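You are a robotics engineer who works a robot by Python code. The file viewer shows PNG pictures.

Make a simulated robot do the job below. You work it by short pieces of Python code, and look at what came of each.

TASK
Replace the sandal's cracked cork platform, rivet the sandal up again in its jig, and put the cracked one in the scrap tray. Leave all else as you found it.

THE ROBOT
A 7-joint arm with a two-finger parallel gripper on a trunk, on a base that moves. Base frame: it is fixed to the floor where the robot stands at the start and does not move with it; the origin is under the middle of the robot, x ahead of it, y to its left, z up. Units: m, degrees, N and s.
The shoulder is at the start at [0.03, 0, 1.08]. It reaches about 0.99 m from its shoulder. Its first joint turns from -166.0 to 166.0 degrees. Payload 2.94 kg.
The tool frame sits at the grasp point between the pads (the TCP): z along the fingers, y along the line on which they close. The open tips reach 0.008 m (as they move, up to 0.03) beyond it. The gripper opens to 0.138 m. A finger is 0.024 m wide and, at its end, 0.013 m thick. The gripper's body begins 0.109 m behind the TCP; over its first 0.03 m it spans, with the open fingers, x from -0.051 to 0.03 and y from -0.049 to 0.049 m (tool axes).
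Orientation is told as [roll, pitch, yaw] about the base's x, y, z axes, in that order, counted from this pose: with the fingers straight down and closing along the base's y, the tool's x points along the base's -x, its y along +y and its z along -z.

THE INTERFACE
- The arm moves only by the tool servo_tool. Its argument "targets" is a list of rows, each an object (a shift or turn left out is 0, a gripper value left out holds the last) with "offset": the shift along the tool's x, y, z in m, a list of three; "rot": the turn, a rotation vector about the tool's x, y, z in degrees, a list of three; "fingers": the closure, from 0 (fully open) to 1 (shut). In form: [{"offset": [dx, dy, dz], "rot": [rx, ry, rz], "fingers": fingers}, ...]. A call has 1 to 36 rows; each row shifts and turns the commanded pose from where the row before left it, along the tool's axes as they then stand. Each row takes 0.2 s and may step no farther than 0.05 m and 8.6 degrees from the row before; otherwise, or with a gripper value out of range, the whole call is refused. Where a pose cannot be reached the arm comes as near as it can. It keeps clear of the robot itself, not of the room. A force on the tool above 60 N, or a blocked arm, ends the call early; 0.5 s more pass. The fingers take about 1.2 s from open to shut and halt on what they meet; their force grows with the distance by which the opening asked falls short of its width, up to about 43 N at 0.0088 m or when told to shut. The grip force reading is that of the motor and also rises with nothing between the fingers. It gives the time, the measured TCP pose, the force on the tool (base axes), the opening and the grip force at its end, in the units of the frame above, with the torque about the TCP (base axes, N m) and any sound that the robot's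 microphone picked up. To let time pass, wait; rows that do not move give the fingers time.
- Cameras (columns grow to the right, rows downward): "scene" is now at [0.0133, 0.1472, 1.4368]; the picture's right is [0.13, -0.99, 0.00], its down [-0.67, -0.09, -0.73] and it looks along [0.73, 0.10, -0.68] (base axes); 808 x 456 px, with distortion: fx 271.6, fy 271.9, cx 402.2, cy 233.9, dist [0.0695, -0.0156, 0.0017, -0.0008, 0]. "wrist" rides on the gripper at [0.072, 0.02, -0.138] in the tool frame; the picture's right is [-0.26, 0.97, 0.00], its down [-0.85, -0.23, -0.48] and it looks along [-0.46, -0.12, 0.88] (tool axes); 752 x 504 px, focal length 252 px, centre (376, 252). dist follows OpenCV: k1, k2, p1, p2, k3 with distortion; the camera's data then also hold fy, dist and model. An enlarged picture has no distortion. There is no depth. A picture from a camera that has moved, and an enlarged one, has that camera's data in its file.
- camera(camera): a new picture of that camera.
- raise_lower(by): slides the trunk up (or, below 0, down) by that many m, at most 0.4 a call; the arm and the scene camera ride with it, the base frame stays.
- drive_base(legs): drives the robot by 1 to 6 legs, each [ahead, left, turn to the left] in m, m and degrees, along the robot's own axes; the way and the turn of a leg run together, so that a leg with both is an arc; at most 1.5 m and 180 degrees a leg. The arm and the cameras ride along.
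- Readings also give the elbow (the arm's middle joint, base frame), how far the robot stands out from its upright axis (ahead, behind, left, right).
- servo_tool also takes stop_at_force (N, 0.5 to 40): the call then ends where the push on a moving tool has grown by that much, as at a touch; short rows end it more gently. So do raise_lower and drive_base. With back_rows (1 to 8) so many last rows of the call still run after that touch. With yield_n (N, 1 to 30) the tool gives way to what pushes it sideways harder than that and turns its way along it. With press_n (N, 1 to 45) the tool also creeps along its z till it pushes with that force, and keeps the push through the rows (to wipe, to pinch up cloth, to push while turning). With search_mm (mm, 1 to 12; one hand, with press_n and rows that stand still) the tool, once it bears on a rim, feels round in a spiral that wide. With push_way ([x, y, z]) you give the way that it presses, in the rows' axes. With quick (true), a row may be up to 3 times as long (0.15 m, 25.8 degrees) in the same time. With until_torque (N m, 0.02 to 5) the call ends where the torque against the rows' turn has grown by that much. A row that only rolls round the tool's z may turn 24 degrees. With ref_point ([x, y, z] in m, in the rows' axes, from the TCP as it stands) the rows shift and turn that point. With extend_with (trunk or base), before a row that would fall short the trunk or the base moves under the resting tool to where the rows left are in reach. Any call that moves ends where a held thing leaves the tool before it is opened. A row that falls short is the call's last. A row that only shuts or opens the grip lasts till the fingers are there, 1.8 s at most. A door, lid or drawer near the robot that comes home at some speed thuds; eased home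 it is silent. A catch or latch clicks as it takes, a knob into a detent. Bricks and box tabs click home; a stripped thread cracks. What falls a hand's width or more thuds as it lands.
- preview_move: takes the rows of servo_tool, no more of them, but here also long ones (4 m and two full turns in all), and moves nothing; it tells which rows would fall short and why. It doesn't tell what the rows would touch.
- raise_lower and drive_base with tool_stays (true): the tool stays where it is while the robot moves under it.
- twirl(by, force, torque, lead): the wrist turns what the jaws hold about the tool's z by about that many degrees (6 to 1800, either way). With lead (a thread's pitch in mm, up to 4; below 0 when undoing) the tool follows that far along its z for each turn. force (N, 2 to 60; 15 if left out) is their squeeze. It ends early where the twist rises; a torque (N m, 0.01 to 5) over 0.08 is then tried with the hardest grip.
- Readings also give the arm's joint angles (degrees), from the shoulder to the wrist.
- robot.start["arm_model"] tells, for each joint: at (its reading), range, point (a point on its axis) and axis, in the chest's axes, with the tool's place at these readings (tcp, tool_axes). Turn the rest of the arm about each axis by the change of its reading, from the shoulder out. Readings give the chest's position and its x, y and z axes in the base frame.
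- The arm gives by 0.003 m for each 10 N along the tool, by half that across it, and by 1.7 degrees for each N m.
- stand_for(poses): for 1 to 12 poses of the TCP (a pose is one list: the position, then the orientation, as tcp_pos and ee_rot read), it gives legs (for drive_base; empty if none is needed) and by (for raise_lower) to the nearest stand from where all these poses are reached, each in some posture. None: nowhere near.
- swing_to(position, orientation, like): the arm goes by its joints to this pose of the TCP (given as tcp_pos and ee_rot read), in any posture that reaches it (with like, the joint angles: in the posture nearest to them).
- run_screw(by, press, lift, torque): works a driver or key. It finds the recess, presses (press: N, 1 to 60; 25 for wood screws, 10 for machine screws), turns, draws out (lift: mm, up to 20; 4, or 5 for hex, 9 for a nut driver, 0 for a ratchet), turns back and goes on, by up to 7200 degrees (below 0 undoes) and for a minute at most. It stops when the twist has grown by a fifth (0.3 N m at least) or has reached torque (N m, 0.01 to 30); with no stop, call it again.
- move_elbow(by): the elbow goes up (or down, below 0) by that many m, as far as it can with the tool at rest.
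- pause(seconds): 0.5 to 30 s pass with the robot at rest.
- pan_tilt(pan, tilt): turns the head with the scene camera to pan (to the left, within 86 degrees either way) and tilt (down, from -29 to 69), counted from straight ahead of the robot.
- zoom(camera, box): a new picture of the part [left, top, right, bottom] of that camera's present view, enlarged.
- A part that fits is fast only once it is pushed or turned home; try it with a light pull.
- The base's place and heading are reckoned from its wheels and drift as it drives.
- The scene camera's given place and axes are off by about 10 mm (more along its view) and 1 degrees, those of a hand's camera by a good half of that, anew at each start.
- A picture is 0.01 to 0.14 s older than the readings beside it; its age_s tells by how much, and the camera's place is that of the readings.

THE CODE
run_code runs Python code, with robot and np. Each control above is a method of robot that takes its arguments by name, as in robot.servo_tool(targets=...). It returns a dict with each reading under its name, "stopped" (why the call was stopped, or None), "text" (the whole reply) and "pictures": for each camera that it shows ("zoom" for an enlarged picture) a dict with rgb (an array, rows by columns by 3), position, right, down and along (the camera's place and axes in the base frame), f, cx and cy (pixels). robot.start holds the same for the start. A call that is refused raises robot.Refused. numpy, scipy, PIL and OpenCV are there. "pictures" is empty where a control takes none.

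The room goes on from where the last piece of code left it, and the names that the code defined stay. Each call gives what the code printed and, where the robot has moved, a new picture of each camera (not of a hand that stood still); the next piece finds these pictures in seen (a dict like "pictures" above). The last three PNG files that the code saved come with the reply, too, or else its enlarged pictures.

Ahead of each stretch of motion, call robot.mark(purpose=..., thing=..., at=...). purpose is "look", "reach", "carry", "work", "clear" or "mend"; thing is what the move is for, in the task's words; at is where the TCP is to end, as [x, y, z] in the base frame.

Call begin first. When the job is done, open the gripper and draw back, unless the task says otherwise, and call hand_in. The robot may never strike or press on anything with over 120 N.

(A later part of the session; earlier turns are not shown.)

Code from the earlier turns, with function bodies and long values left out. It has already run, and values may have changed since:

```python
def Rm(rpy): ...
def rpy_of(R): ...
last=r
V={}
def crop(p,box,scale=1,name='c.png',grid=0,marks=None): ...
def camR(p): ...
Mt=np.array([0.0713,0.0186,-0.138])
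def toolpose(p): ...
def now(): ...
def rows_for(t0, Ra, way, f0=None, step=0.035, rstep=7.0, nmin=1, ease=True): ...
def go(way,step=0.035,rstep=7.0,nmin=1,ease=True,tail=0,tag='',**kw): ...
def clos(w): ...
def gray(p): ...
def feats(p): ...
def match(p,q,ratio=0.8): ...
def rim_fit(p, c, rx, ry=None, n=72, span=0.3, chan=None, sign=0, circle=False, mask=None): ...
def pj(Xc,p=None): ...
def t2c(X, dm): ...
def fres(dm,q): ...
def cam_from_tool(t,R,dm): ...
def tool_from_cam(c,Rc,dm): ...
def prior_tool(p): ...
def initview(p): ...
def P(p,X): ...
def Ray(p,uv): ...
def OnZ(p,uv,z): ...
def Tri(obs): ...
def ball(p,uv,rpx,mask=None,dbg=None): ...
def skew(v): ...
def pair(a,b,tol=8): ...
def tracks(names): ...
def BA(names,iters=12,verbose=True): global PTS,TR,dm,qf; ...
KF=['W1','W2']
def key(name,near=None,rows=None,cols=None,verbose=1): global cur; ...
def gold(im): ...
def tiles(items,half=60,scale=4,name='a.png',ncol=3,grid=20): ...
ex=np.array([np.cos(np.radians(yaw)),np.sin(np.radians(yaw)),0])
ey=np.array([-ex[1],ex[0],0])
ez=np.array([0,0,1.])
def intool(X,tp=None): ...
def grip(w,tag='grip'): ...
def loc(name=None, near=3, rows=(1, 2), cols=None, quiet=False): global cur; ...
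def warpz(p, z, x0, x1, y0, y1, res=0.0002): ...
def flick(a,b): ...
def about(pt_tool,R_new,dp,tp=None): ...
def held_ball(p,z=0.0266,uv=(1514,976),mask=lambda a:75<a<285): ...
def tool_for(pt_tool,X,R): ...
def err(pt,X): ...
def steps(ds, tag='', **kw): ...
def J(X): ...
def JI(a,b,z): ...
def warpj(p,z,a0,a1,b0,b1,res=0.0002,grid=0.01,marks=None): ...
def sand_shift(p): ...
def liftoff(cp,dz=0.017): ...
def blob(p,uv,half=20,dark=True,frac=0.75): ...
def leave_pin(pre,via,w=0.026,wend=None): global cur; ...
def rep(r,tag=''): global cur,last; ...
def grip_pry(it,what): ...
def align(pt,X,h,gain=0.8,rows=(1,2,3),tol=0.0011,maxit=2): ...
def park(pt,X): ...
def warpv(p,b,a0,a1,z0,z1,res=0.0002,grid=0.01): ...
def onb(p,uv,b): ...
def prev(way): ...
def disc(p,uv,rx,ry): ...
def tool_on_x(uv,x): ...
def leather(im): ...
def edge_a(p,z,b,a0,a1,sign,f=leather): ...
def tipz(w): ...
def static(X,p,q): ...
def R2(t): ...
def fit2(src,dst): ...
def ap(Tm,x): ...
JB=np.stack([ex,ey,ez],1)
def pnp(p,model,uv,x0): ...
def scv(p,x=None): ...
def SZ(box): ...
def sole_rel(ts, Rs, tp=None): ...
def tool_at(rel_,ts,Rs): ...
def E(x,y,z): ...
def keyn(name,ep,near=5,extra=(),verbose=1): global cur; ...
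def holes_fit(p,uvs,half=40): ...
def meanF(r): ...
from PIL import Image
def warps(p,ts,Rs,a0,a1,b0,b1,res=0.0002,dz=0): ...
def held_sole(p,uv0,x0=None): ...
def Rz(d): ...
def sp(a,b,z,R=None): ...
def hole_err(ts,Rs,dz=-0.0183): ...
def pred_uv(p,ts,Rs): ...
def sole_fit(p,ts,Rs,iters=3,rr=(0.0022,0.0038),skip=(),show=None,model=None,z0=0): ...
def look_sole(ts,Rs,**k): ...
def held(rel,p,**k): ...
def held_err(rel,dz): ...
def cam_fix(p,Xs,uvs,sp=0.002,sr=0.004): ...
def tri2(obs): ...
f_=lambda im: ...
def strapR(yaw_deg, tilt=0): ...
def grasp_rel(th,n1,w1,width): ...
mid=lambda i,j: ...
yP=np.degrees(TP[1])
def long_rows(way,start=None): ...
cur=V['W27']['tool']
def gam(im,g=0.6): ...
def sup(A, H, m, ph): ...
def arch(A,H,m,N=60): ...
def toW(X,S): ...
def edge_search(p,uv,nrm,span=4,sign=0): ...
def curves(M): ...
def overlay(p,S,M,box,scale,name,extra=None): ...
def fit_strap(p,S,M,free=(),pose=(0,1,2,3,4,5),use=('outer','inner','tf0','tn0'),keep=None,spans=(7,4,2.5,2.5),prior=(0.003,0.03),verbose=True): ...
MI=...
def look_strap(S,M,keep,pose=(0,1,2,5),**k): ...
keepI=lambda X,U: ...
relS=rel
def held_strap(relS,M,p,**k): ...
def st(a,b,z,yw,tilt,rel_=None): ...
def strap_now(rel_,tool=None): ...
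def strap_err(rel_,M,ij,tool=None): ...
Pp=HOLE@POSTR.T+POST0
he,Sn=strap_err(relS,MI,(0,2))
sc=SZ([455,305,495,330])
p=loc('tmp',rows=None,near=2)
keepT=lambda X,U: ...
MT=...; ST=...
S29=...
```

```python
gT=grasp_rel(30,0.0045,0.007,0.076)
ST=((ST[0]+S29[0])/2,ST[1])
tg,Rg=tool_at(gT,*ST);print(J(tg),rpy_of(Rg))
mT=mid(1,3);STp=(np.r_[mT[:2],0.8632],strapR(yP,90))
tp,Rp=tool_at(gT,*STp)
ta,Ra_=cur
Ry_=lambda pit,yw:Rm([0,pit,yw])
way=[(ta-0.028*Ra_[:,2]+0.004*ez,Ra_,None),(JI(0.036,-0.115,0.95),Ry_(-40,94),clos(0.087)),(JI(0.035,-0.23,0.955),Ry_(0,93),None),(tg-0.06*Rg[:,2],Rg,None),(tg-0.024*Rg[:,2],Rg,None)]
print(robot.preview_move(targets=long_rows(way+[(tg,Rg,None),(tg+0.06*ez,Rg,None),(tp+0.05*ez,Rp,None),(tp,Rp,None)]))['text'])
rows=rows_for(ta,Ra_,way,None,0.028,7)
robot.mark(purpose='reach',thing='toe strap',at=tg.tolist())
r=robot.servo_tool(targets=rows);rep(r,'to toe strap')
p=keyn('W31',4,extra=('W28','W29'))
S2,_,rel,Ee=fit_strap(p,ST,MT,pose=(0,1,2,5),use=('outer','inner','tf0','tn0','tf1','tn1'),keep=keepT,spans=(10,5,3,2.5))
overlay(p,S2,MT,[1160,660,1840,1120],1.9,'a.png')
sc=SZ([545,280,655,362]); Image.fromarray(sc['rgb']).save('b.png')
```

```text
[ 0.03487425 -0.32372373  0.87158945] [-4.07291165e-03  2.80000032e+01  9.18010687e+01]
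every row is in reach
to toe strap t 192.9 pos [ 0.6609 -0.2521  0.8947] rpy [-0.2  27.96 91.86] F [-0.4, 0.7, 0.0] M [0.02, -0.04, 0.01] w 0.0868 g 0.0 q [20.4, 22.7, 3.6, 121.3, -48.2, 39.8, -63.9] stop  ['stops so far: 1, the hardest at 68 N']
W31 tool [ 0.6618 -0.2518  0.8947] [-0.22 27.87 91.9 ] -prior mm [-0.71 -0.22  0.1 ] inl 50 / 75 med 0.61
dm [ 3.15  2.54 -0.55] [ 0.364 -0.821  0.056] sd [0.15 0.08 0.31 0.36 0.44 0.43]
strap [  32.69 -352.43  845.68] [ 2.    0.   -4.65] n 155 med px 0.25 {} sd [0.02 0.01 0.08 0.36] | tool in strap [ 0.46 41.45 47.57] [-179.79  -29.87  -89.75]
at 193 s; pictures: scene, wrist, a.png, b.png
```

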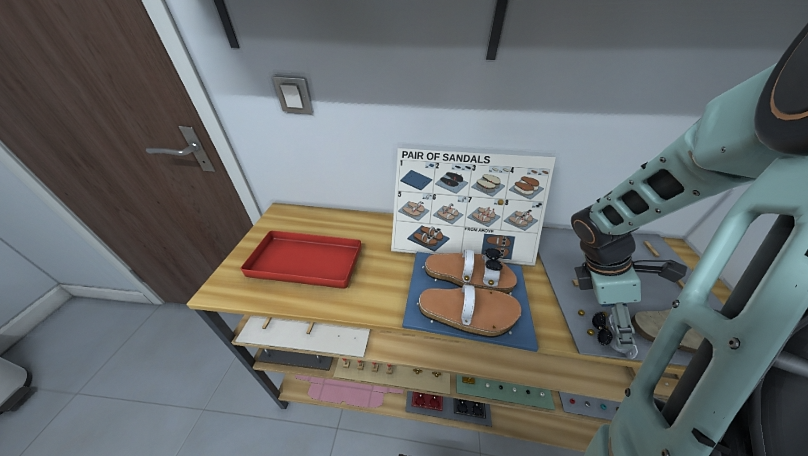

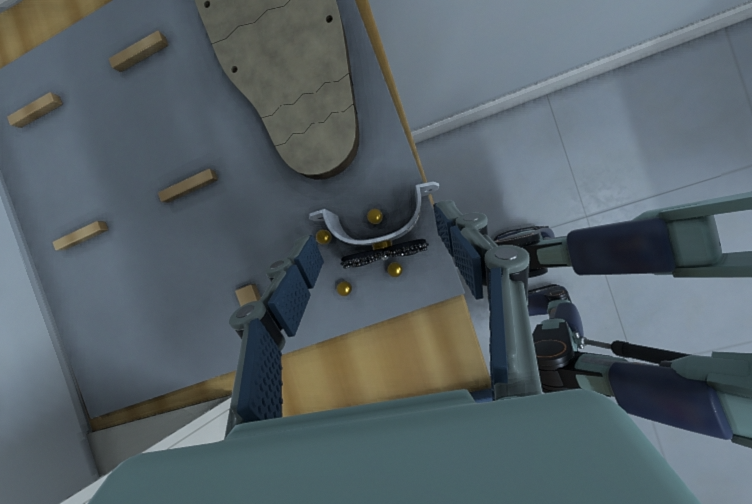

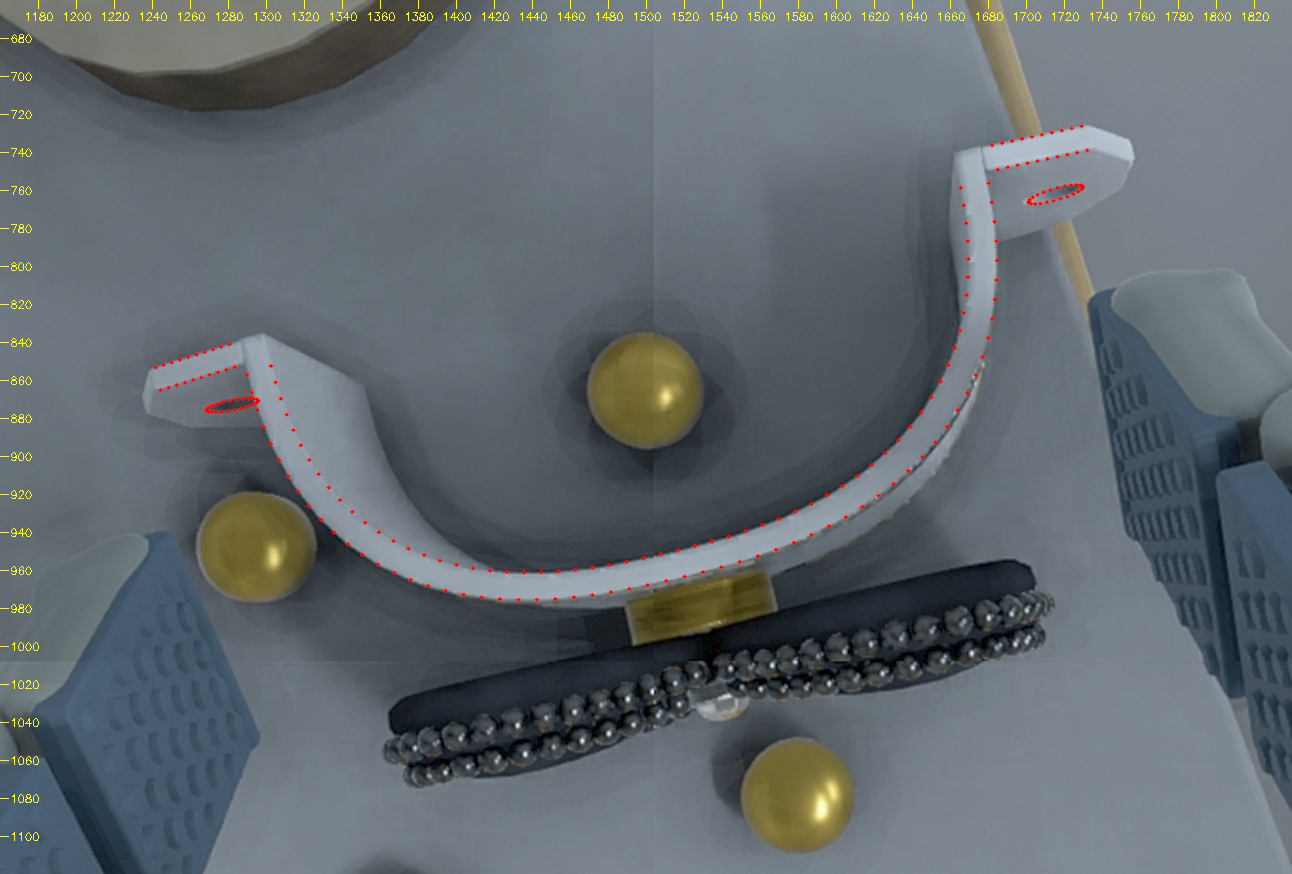

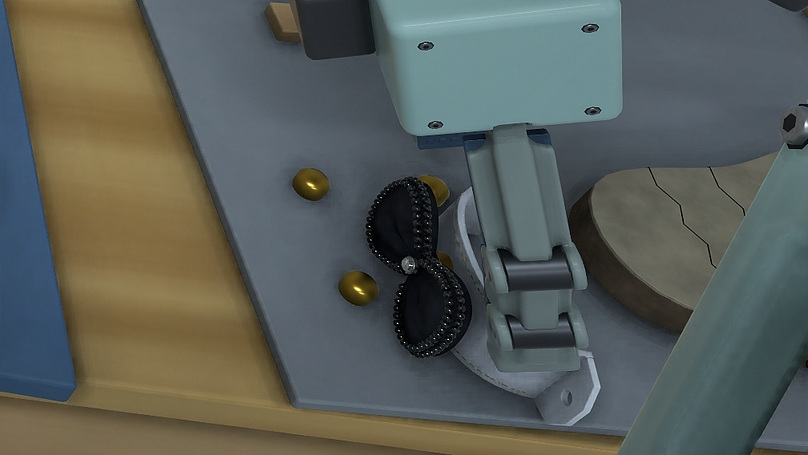

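```python
useT=('outer','inner','tf0','tn0','tf1','tn1')
print(gT[0])
d=JB@S2[1]@(gT[0]-rel[0])
r=steps([d*0.2,d*0.3,d*0.25,d*0.15,d*0.1],tag='in',stop_at_force=3.5)
p,S2,_,rel,Ee=look_strap(S2,MT,keepT,spans=(10,5,3,2.5),use=useT)
dv=rel[0]-gT[0];print(dv*1000)
if abs(dv[0])<0.0015 and -0.0012<dv[1]<0.002 and abs(dv[2])<0.0025:
    r=grip(0.067)
    p,S2,_,rel,Ee=look_strap(S2,MT,keepT,spans=(7,5,3,2.5),use=useT)
overlay(p,S2,MT,[1140,700,1840,1160],1.9,'a.png')
sc=SZ([570,295,660,365]); Image.fromarray(sc['rgb']).save('b.png')
```

```text
[0.         0.02883787 0.02515442]
in t 194.4 pos [ 0.6618 -0.2633  0.8733] rpy [-0.27 27.85 91.8 ] F [0.4, -0.8, 0.3] M [-0.01, 0.0, 0.01] w 0.0868 g 0.0 q [20.4, 26.0, 1.9, 121.1, -51.1, 36.7, -61.5] stop  ['stops so far: 1, the hardest at 68 N']
strap [  32.67 -352.15  846.48] [ 2.    0.   -4.74] n 146 med px 0.46 {} sd [0.02 0.01 0.08 0.34] | tool in strap [ 1.35 29.94 25.37] [-179.77  -29.87  -89.76]
[1.3452464  1.09991238 0.21579663]
grip t 195.1 pos [ 0.6617 -0.2634  0.8734] rpy [-0.25 27.84 91.81] F [0.1, -0.2, 0.0] M [0.01, -0.05, 0.02] w 0.0755 g 33.4 q [20.5, 26.0, 1.9, 121.1, -51.1, 36.8, -61.6] stop  ['mean force: [0.14, -0.12, 0.3]', 'stops so far: 1, the hardest at 68 N']
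strap [  34.13 -351.99  846.75] [ 2.   -0.01 -4.43] n 141 med px 0.46 {} sd [0.02 0.01 0.07 0.44] | tool in strap [-1.000e-02  2.956e+01  2.536e+01] [-179.83  -29.87  -90.06]
at 195 s; pictures: scene, wrist, a.png, b.png
```

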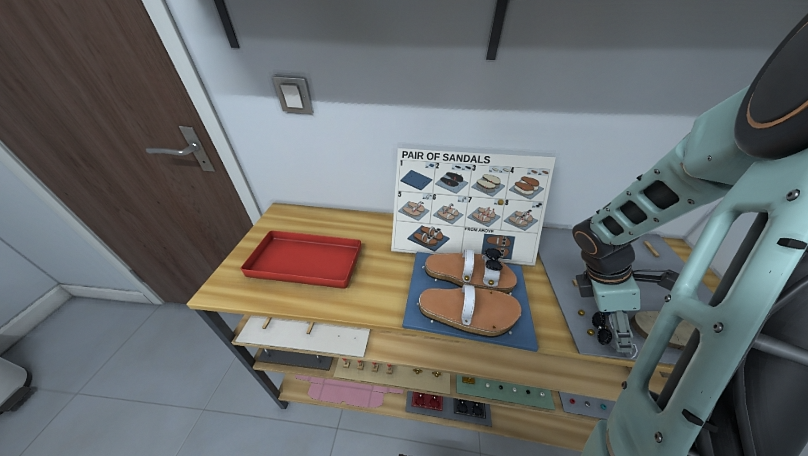

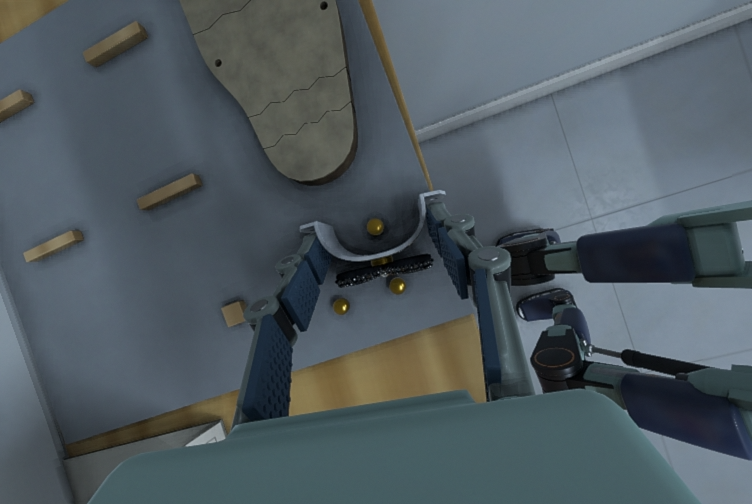

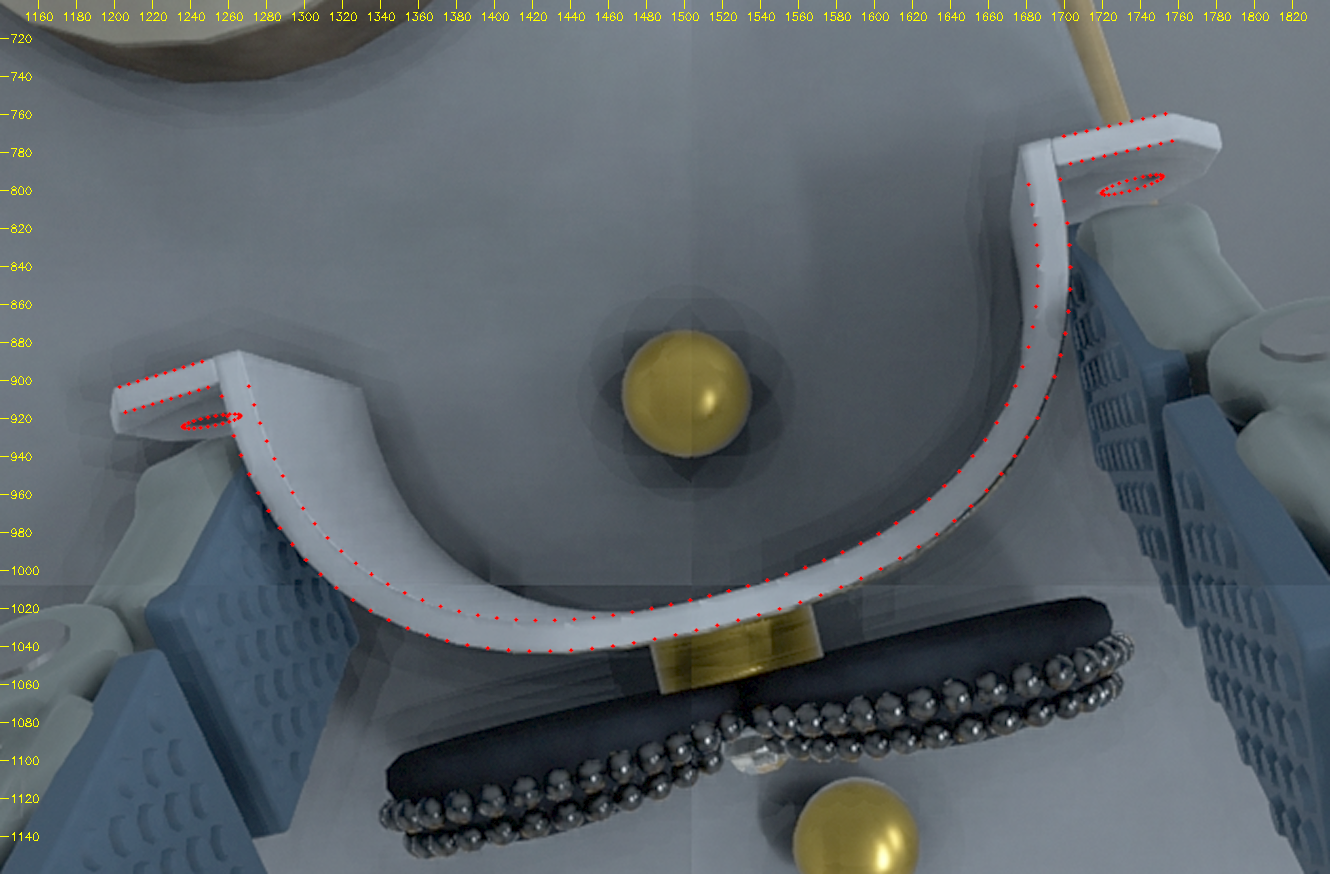

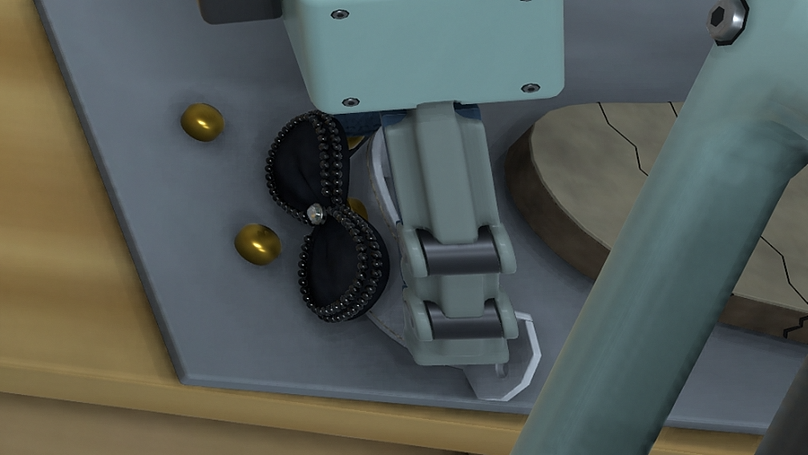

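```python
relT=rel;Sg=(S2[0].copy(),S2[1].copy());V['gT']=p
robot.mark(purpose='carry',thing='toe strap',at=tool_at(relT,*STp)[0].tolist())
r=steps([0.003*ez,0.007*ez,0.012*ez+0.001*ey,0.015*ez+0.003*ey],tag='lift',stop_at_force=6)
p=keyn('W32',4,extra=('W31',))
overlay(p,strap_now(relT),MT,[1140,700,1840,1160],1.9,'a.png')
crop(p,[900,600,2100,1400],1,'b.png',100)
```

```text
lift t 197.2 pos [ 0.6609 -0.2583  0.9082] rpy [-0.35 27.91 91.73] F [-0.4, -0.8, -0.6] M [-0.01, 0.02, 0.05] w 0.0755 g 33.6 q [21.4, 21.2, 3.8, 120.8, -46.7, 40.8, -66.7] stop  ['stops so far: 1, the hardest at 68 N']
W32 tool [ 0.6614 -0.2568  0.9072] [-0.27 28.05 91.77] -prior mm [-0.05  0.02 -0.17] inl 73 / 157 med 1.22
dm [ 3.14  2.53 -0.53] [ 0.362 -0.822  0.053] sd [0.15 0.08 0.3  0.36 0.43 0.42]
at 197 s; pictures: scene, wrist, a.png, b.png
```

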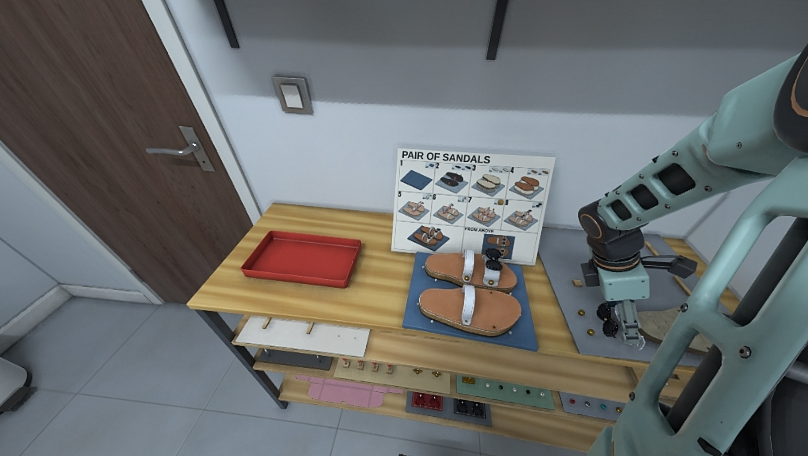

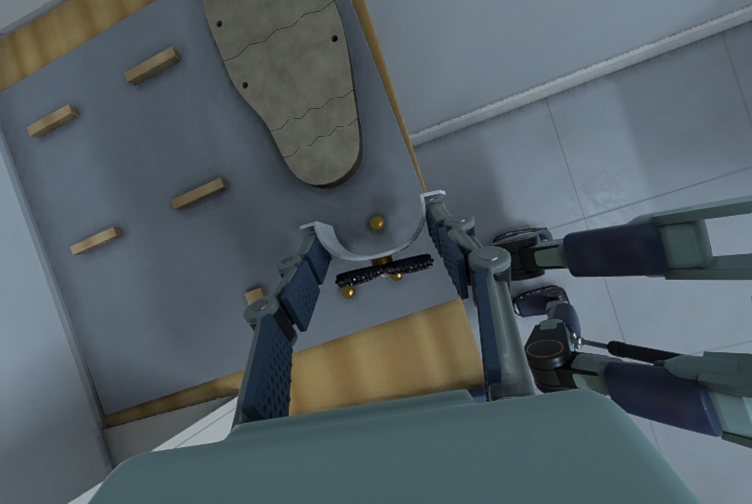

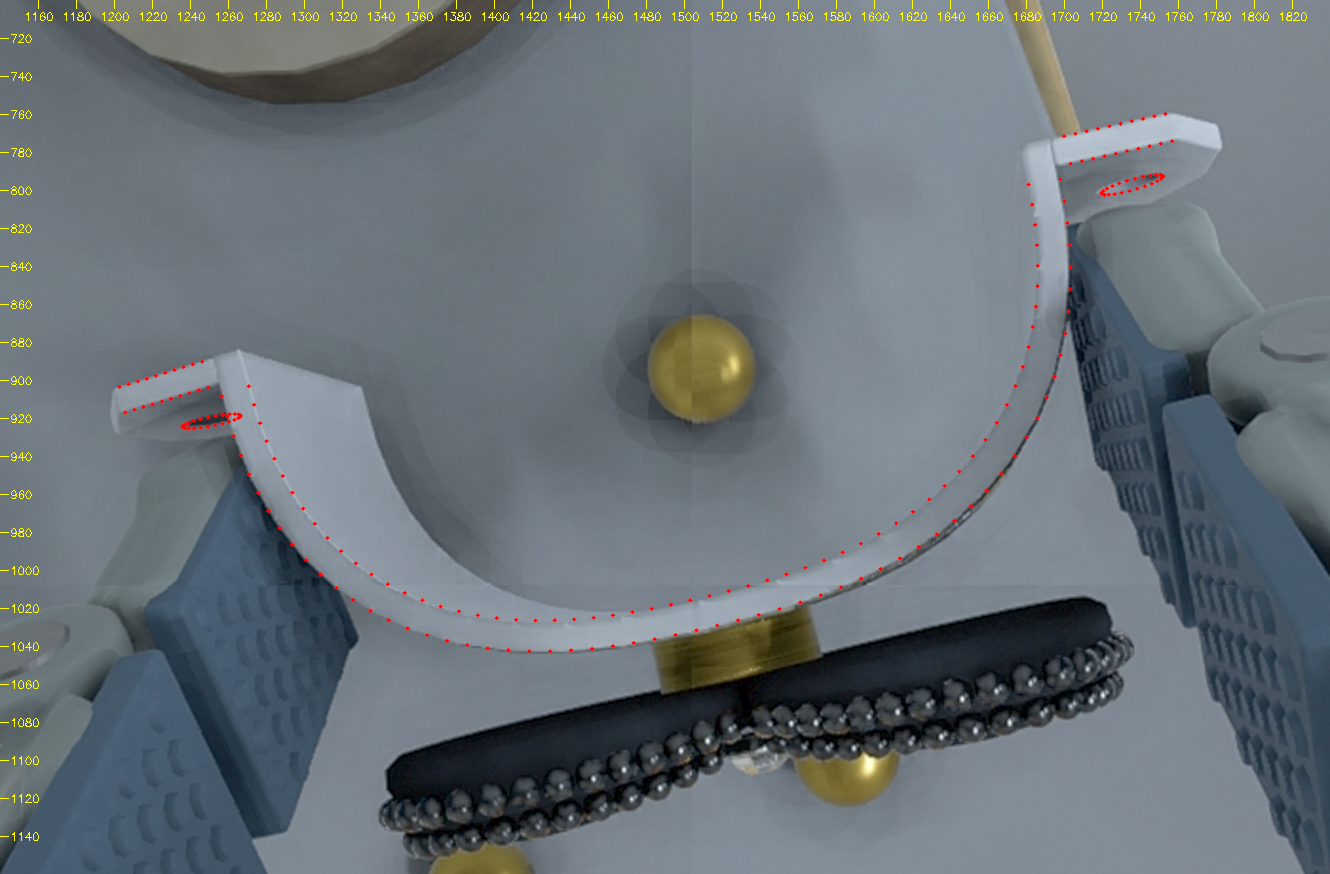

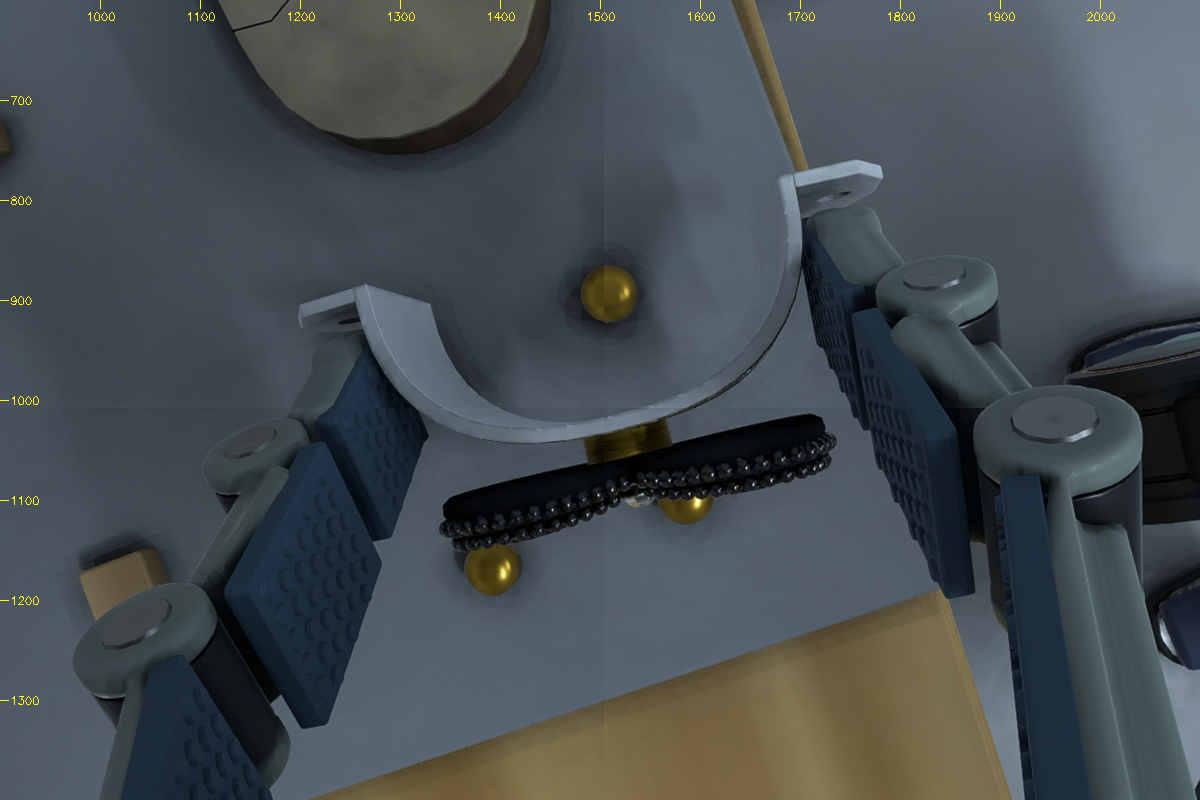

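```python
KF.remove('W32')
cur=now()
stT=lambda *a:st(*a,rel_=relT)
way=[stT(0.034,-0.315,0.91,-4,14),stT(0.034,-0.235,0.93,-3,42),stT(0.035,-0.135,0.925,-2,74),stT(mT[0],mT[1]-0.014,0.905,yP,90),stT(mT[0],mT[1],0.892,yP,90),stT(mT[0],mT[1],0.881,yP,90)]
prev(way)
for w_ in way: print(np.round(J(w_[0])*1000),np.round(J(w_[0]+w_[1]@Mt)*1000))
r=go(way,step=0.028,rstep=6.5,tag='carry')
p=keyn('W33',5,extra=('W30','W27'))
he,Sn=strap_err(relT,MT,(1,3))
crop(p,[0,0,3008,2016],0.45,'c.png',200)
overlay(p,Sn,MT,[1140,680,1840,1160],1.9,'a.png',extra=[P(p,JI(*x)) for x in Pp])
sc=SZ([475,305,515,335]);crop(sc,[0,0,sc['rgb'].shape[1],sc['rgb'].shape[0]],1.2,'b.png',marks=[P(sc,toW(np.array([-0.046,0.0023,0]),Sn)),P(sc,JI(*Pp[1])),P(sc,JI(*Pp[0]))])
```

```text
every row is in reach
[  36. -293.  942.] [  14. -322. 1094.]
[  34. -230.  969.] [  10. -328. 1089.]
[  34. -151.  960.] [  10. -298. 1010.]
[  35. -108.  935.] [  11. -263.  941.]
[ 35. -94. 922.] [  11. -249.  928.]
[ 35. -94. 911.] [  11. -249.  917.]
carry t 200.8 pos [ 0.639  -0.035   0.9106] rpy [  0.39 -60.2   93.66] F [0.9, -0.4, -0.4] M [-0.02, -0.02, 0.02] w 0.0755 g 32.6 q [56.8, 42.5, 26.1, 111.6, 34.6, 68.9, -143.9] stop  ['stops so far: 1, the hardest at 68 N']
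W33 tool [ 0.6385 -0.0354  0.9102] [  0.37 -60.21  93.75] -prior mm [-0.36 -1.1  -1.04] inl 310 / 371 med 0.23
dm [ 3.23  2.54 -0.86] [ 0.363 -0.82   0.055] sd [0.14 0.08 0.28 0.35 0.43 0.41]
holes-posts [[2.15, -0.87, 9.65], [2.14, -1.13, 9.33]] rpy [90.08  0.2  -2.08]
at 201 s; pictures: scene, wrist, c.png, a.png, b.png
```

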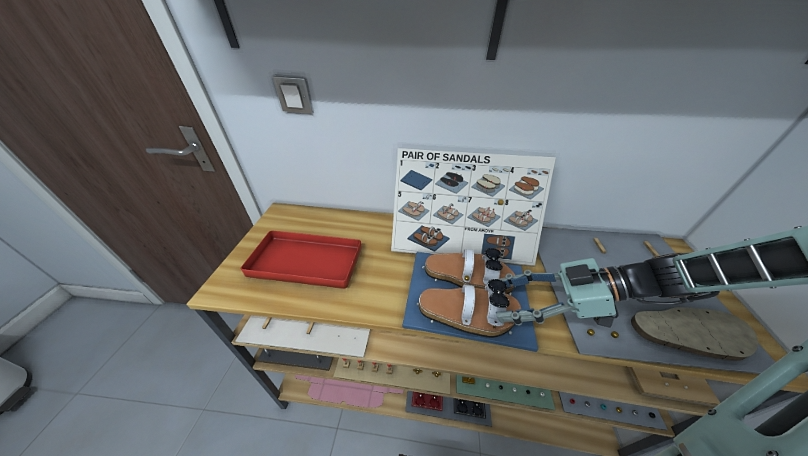

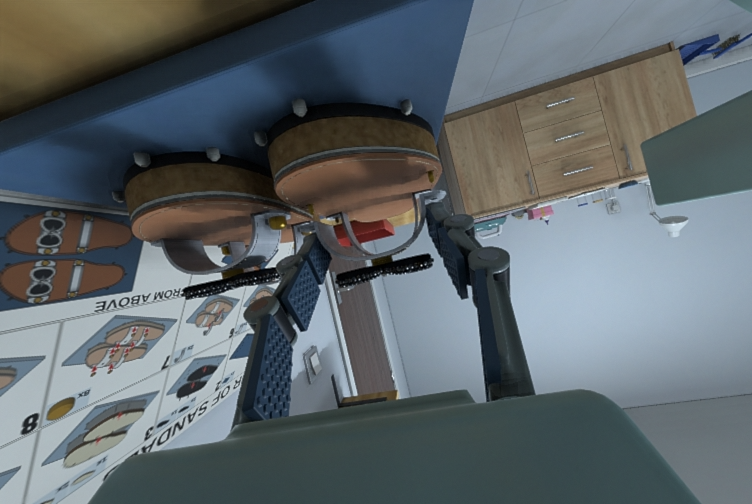

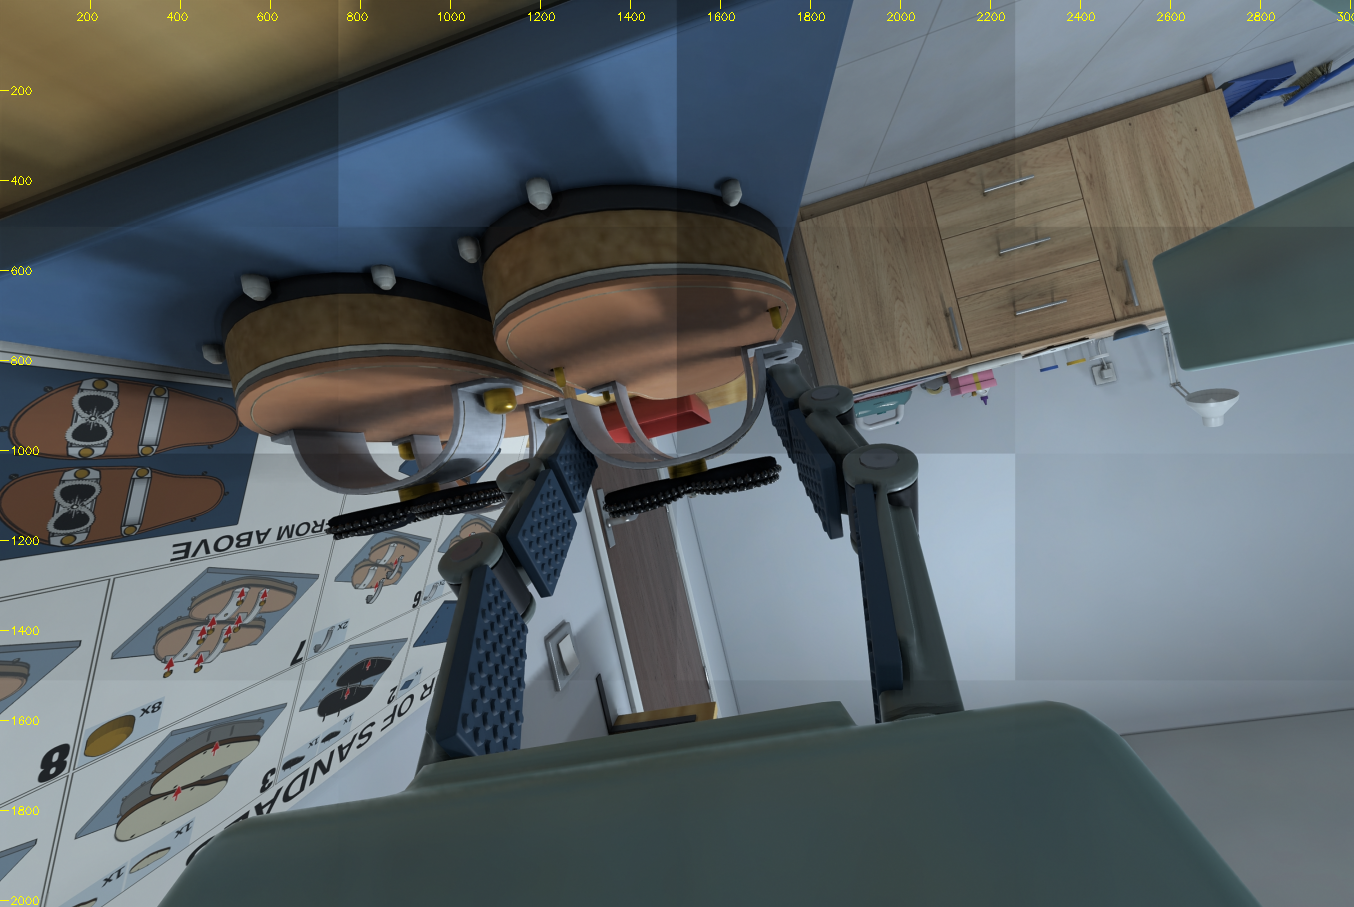

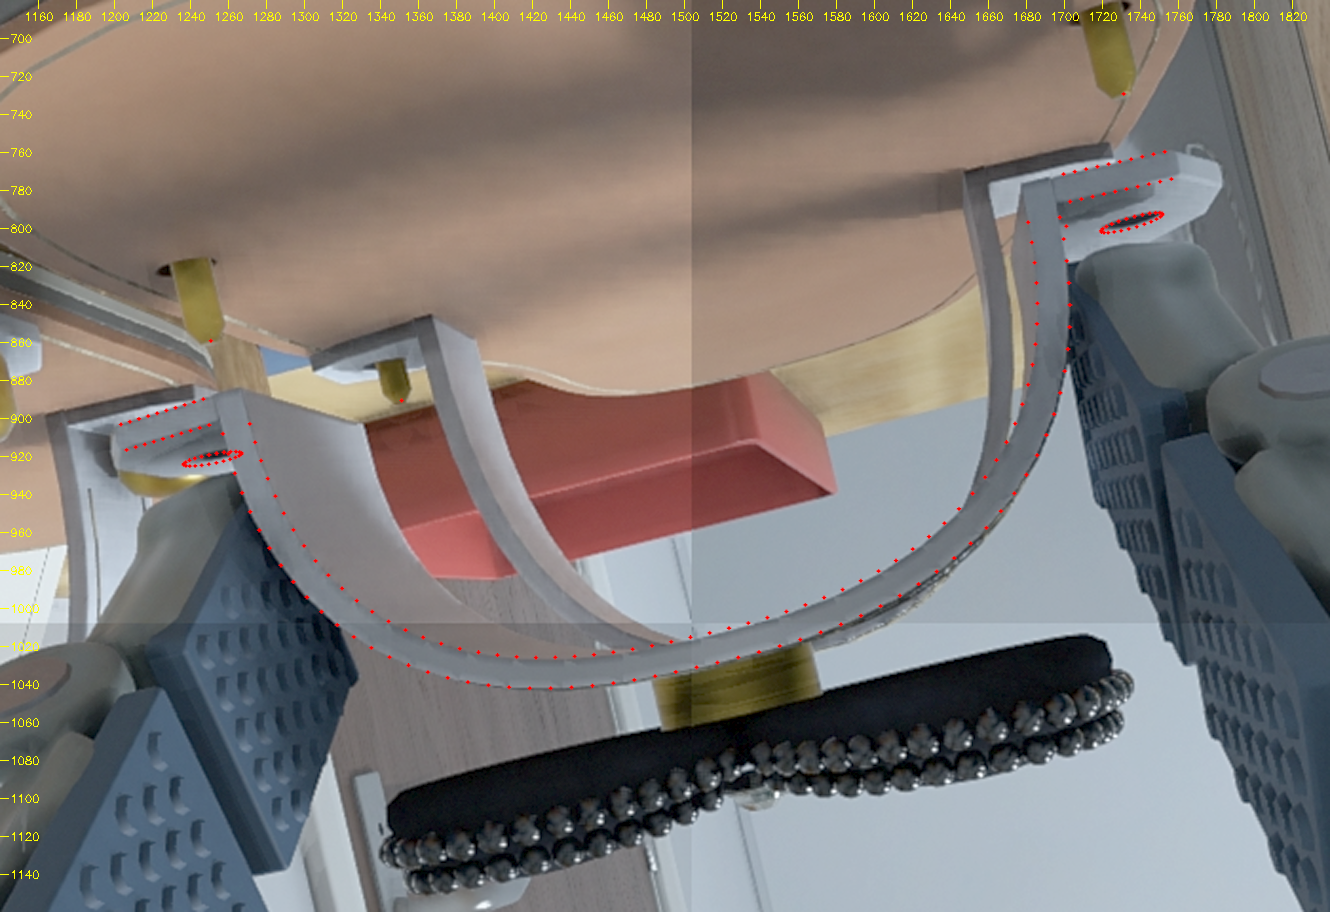

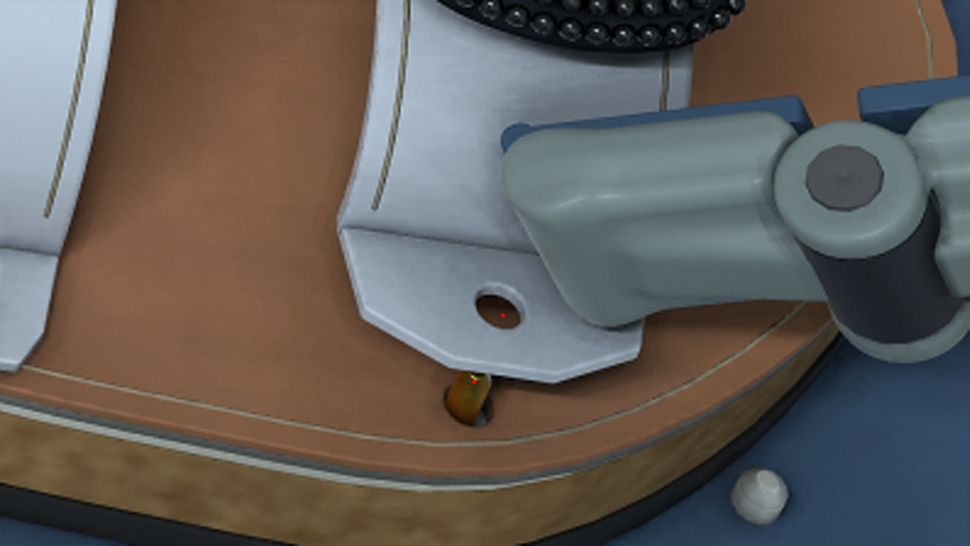

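```python
r=steps([-0.0009*ex+0.0004*ey-0.0025*ez,-0.0009*ex+0.0003*ey-0.0025*ez,-0.002*ez],tag='adj',stop_at_force=3.5)
p=loc('tmp',rows=None,near=2)
he,Sn=strap_err(relT,MT,(1,3))
overlay(p,Sn,MT,[1140,680,1840,1000],1.9,'a.png',extra=[P(p,JI(*x)) for x in Pp])
sc=SZ([475,305,515,335]);crop(sc,[0,0,sc['rgb'].shape[1],sc['rgb'].shape[0]],1.2,'b.png',marks=[P(sc,toW(np.array([-0.046,0.0023,0]),Sn)),P(sc,JI(*Pp[1])),P(sc,JI(*Pp[0]))])
```

```text
adj t 201.7 pos [ 0.634  -0.0353  0.902 ] rpy [  0.55 -60.06  93.66] F [0.6, 0.6, 0.9] M [0.01, 0.01, -0.01] w 0.0755 g 32.6 q [56.8, 43.4, 25.9, 112.2, 34.5, 67.8, -144.8] stop  ['stops so far: 1, the hardest at 68 N']
loc [ 0.6349 -0.0344  0.9016] [  0.43 -60.16  93.71] -prior [ 0.  -0.1 -0.6] inl 266 / 290 med 0.29
holes-posts [[-1.37, 0.46, 1.05], [-1.38, 0.23, 0.67]] rpy [90.04  0.24 -2.07]
at 202 s; pictures: scene, wrist, a.png, b.png
```

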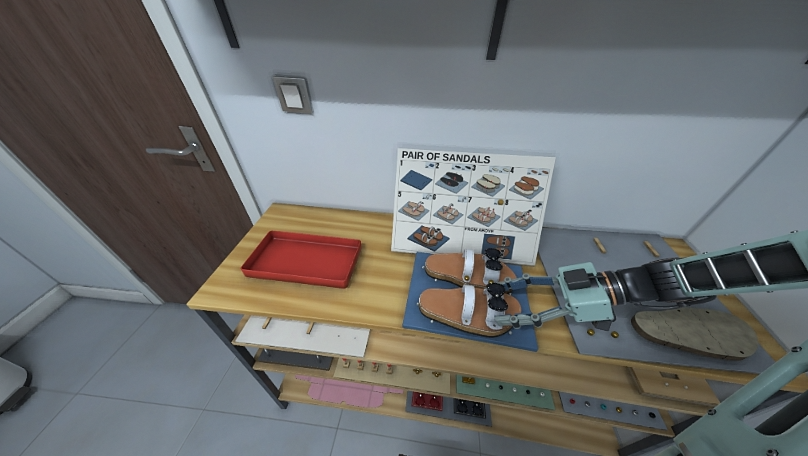

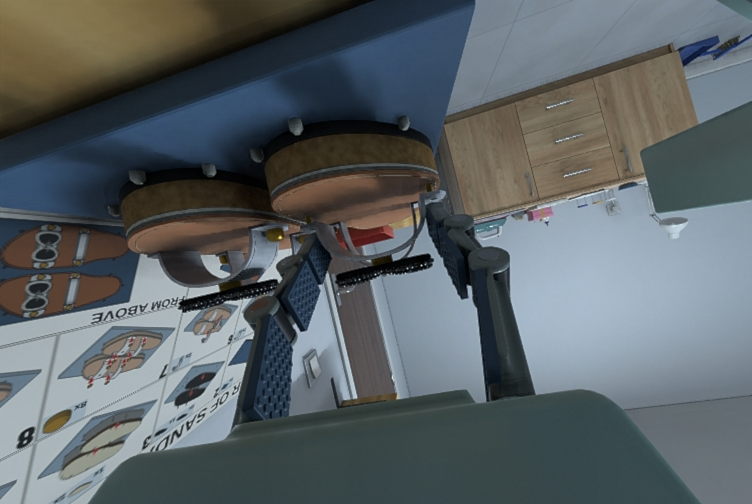

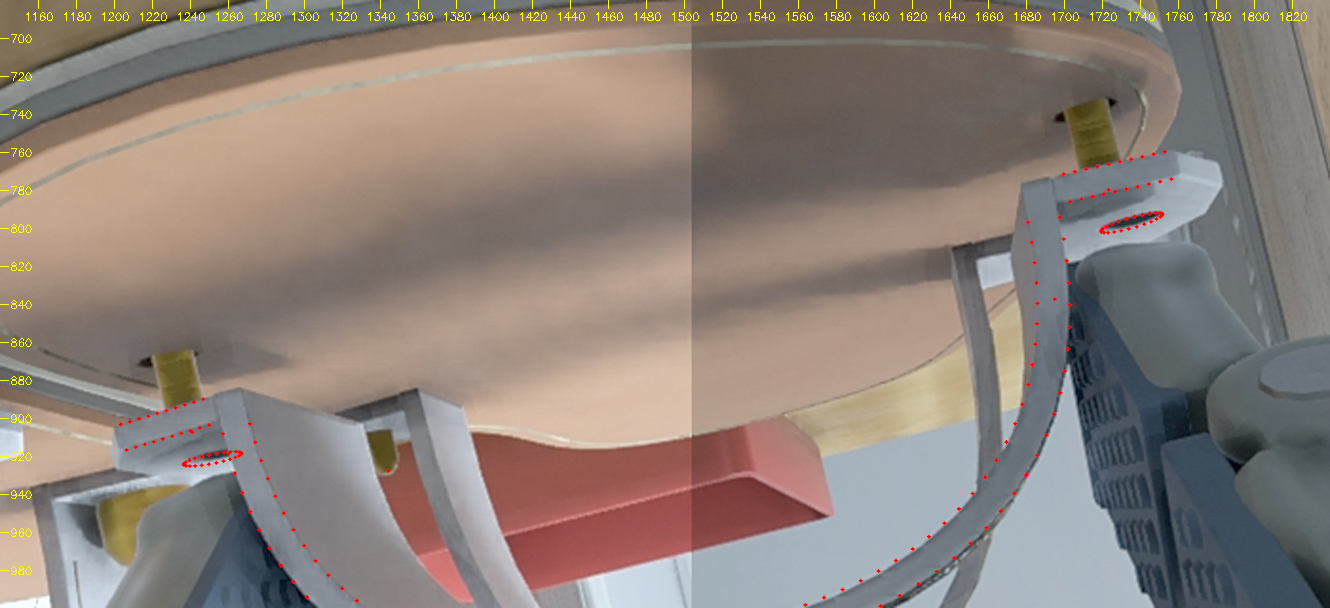

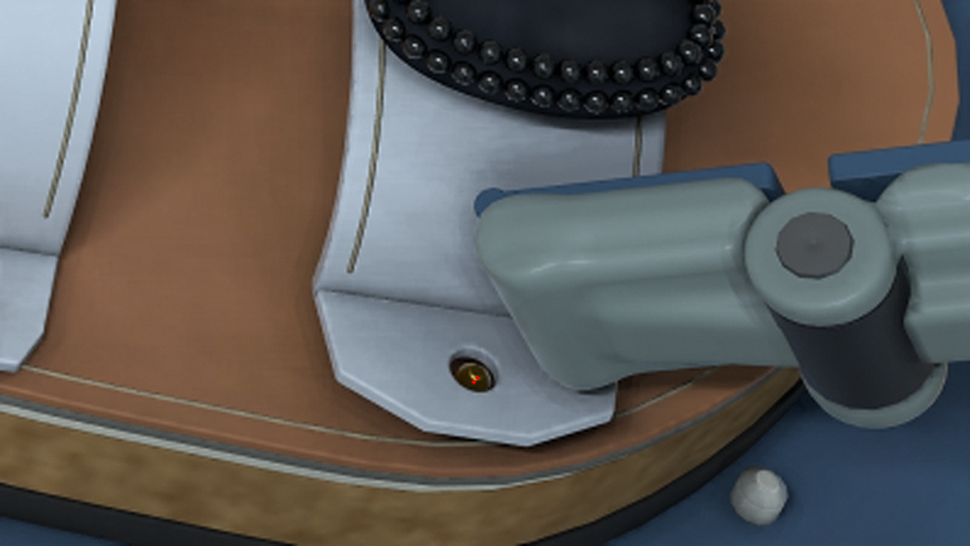

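```python
r=steps([0.0014*ex-0.0004*ey,-0.001*ez,-0.0015*ez,-0.002*ez,-0.002*ez,-0.0015*ez,-0.001*ez],tag='seat',stop_at_force=3.5)
p=loc('tmp',rows=None,near=2)
he,Sn=strap_err(relT,MT,(1,3))
overlay(p,Sn,MT,[1140,680,1840,1100],1.9,'a.png',extra=[P(p,JI(*x)) for x in Pp])
sc=SZ([475,305,515,335]);crop(sc,[0,0,sc['rgb'].shape[1],sc['rgb'].shape[0]],1.2,'b.png')
```

```text
seat t 203.1 pos [ 0.6353 -0.0348  0.9001] rpy [  0.52 -59.96  93.56] F [1.1, -0.7, -1.2] M [-0.04, 0.01, -0.04] w 0.0755 g 33.0 q [56.7, 43.6, 25.9, 112.0, 34.4, 67.7, -144.7] stop stopped in row 4: the force on the tool changed by as much a ['stops so far: 1, the hardest at 68 N']
loc [ 0.6359 -0.0347  0.9002] [  0.52 -60.02  93.58] -prior [ 0.1 -1.1 -0.6] inl 263 / 293 med 0.3
holes-posts [[-0.41, 0.05, -0.36], [-0.42, -0.27, -0.81]] rpy [89.89  0.28 -2.12]
at 203 s; pictures: scene, wrist, a.png, b.png
```

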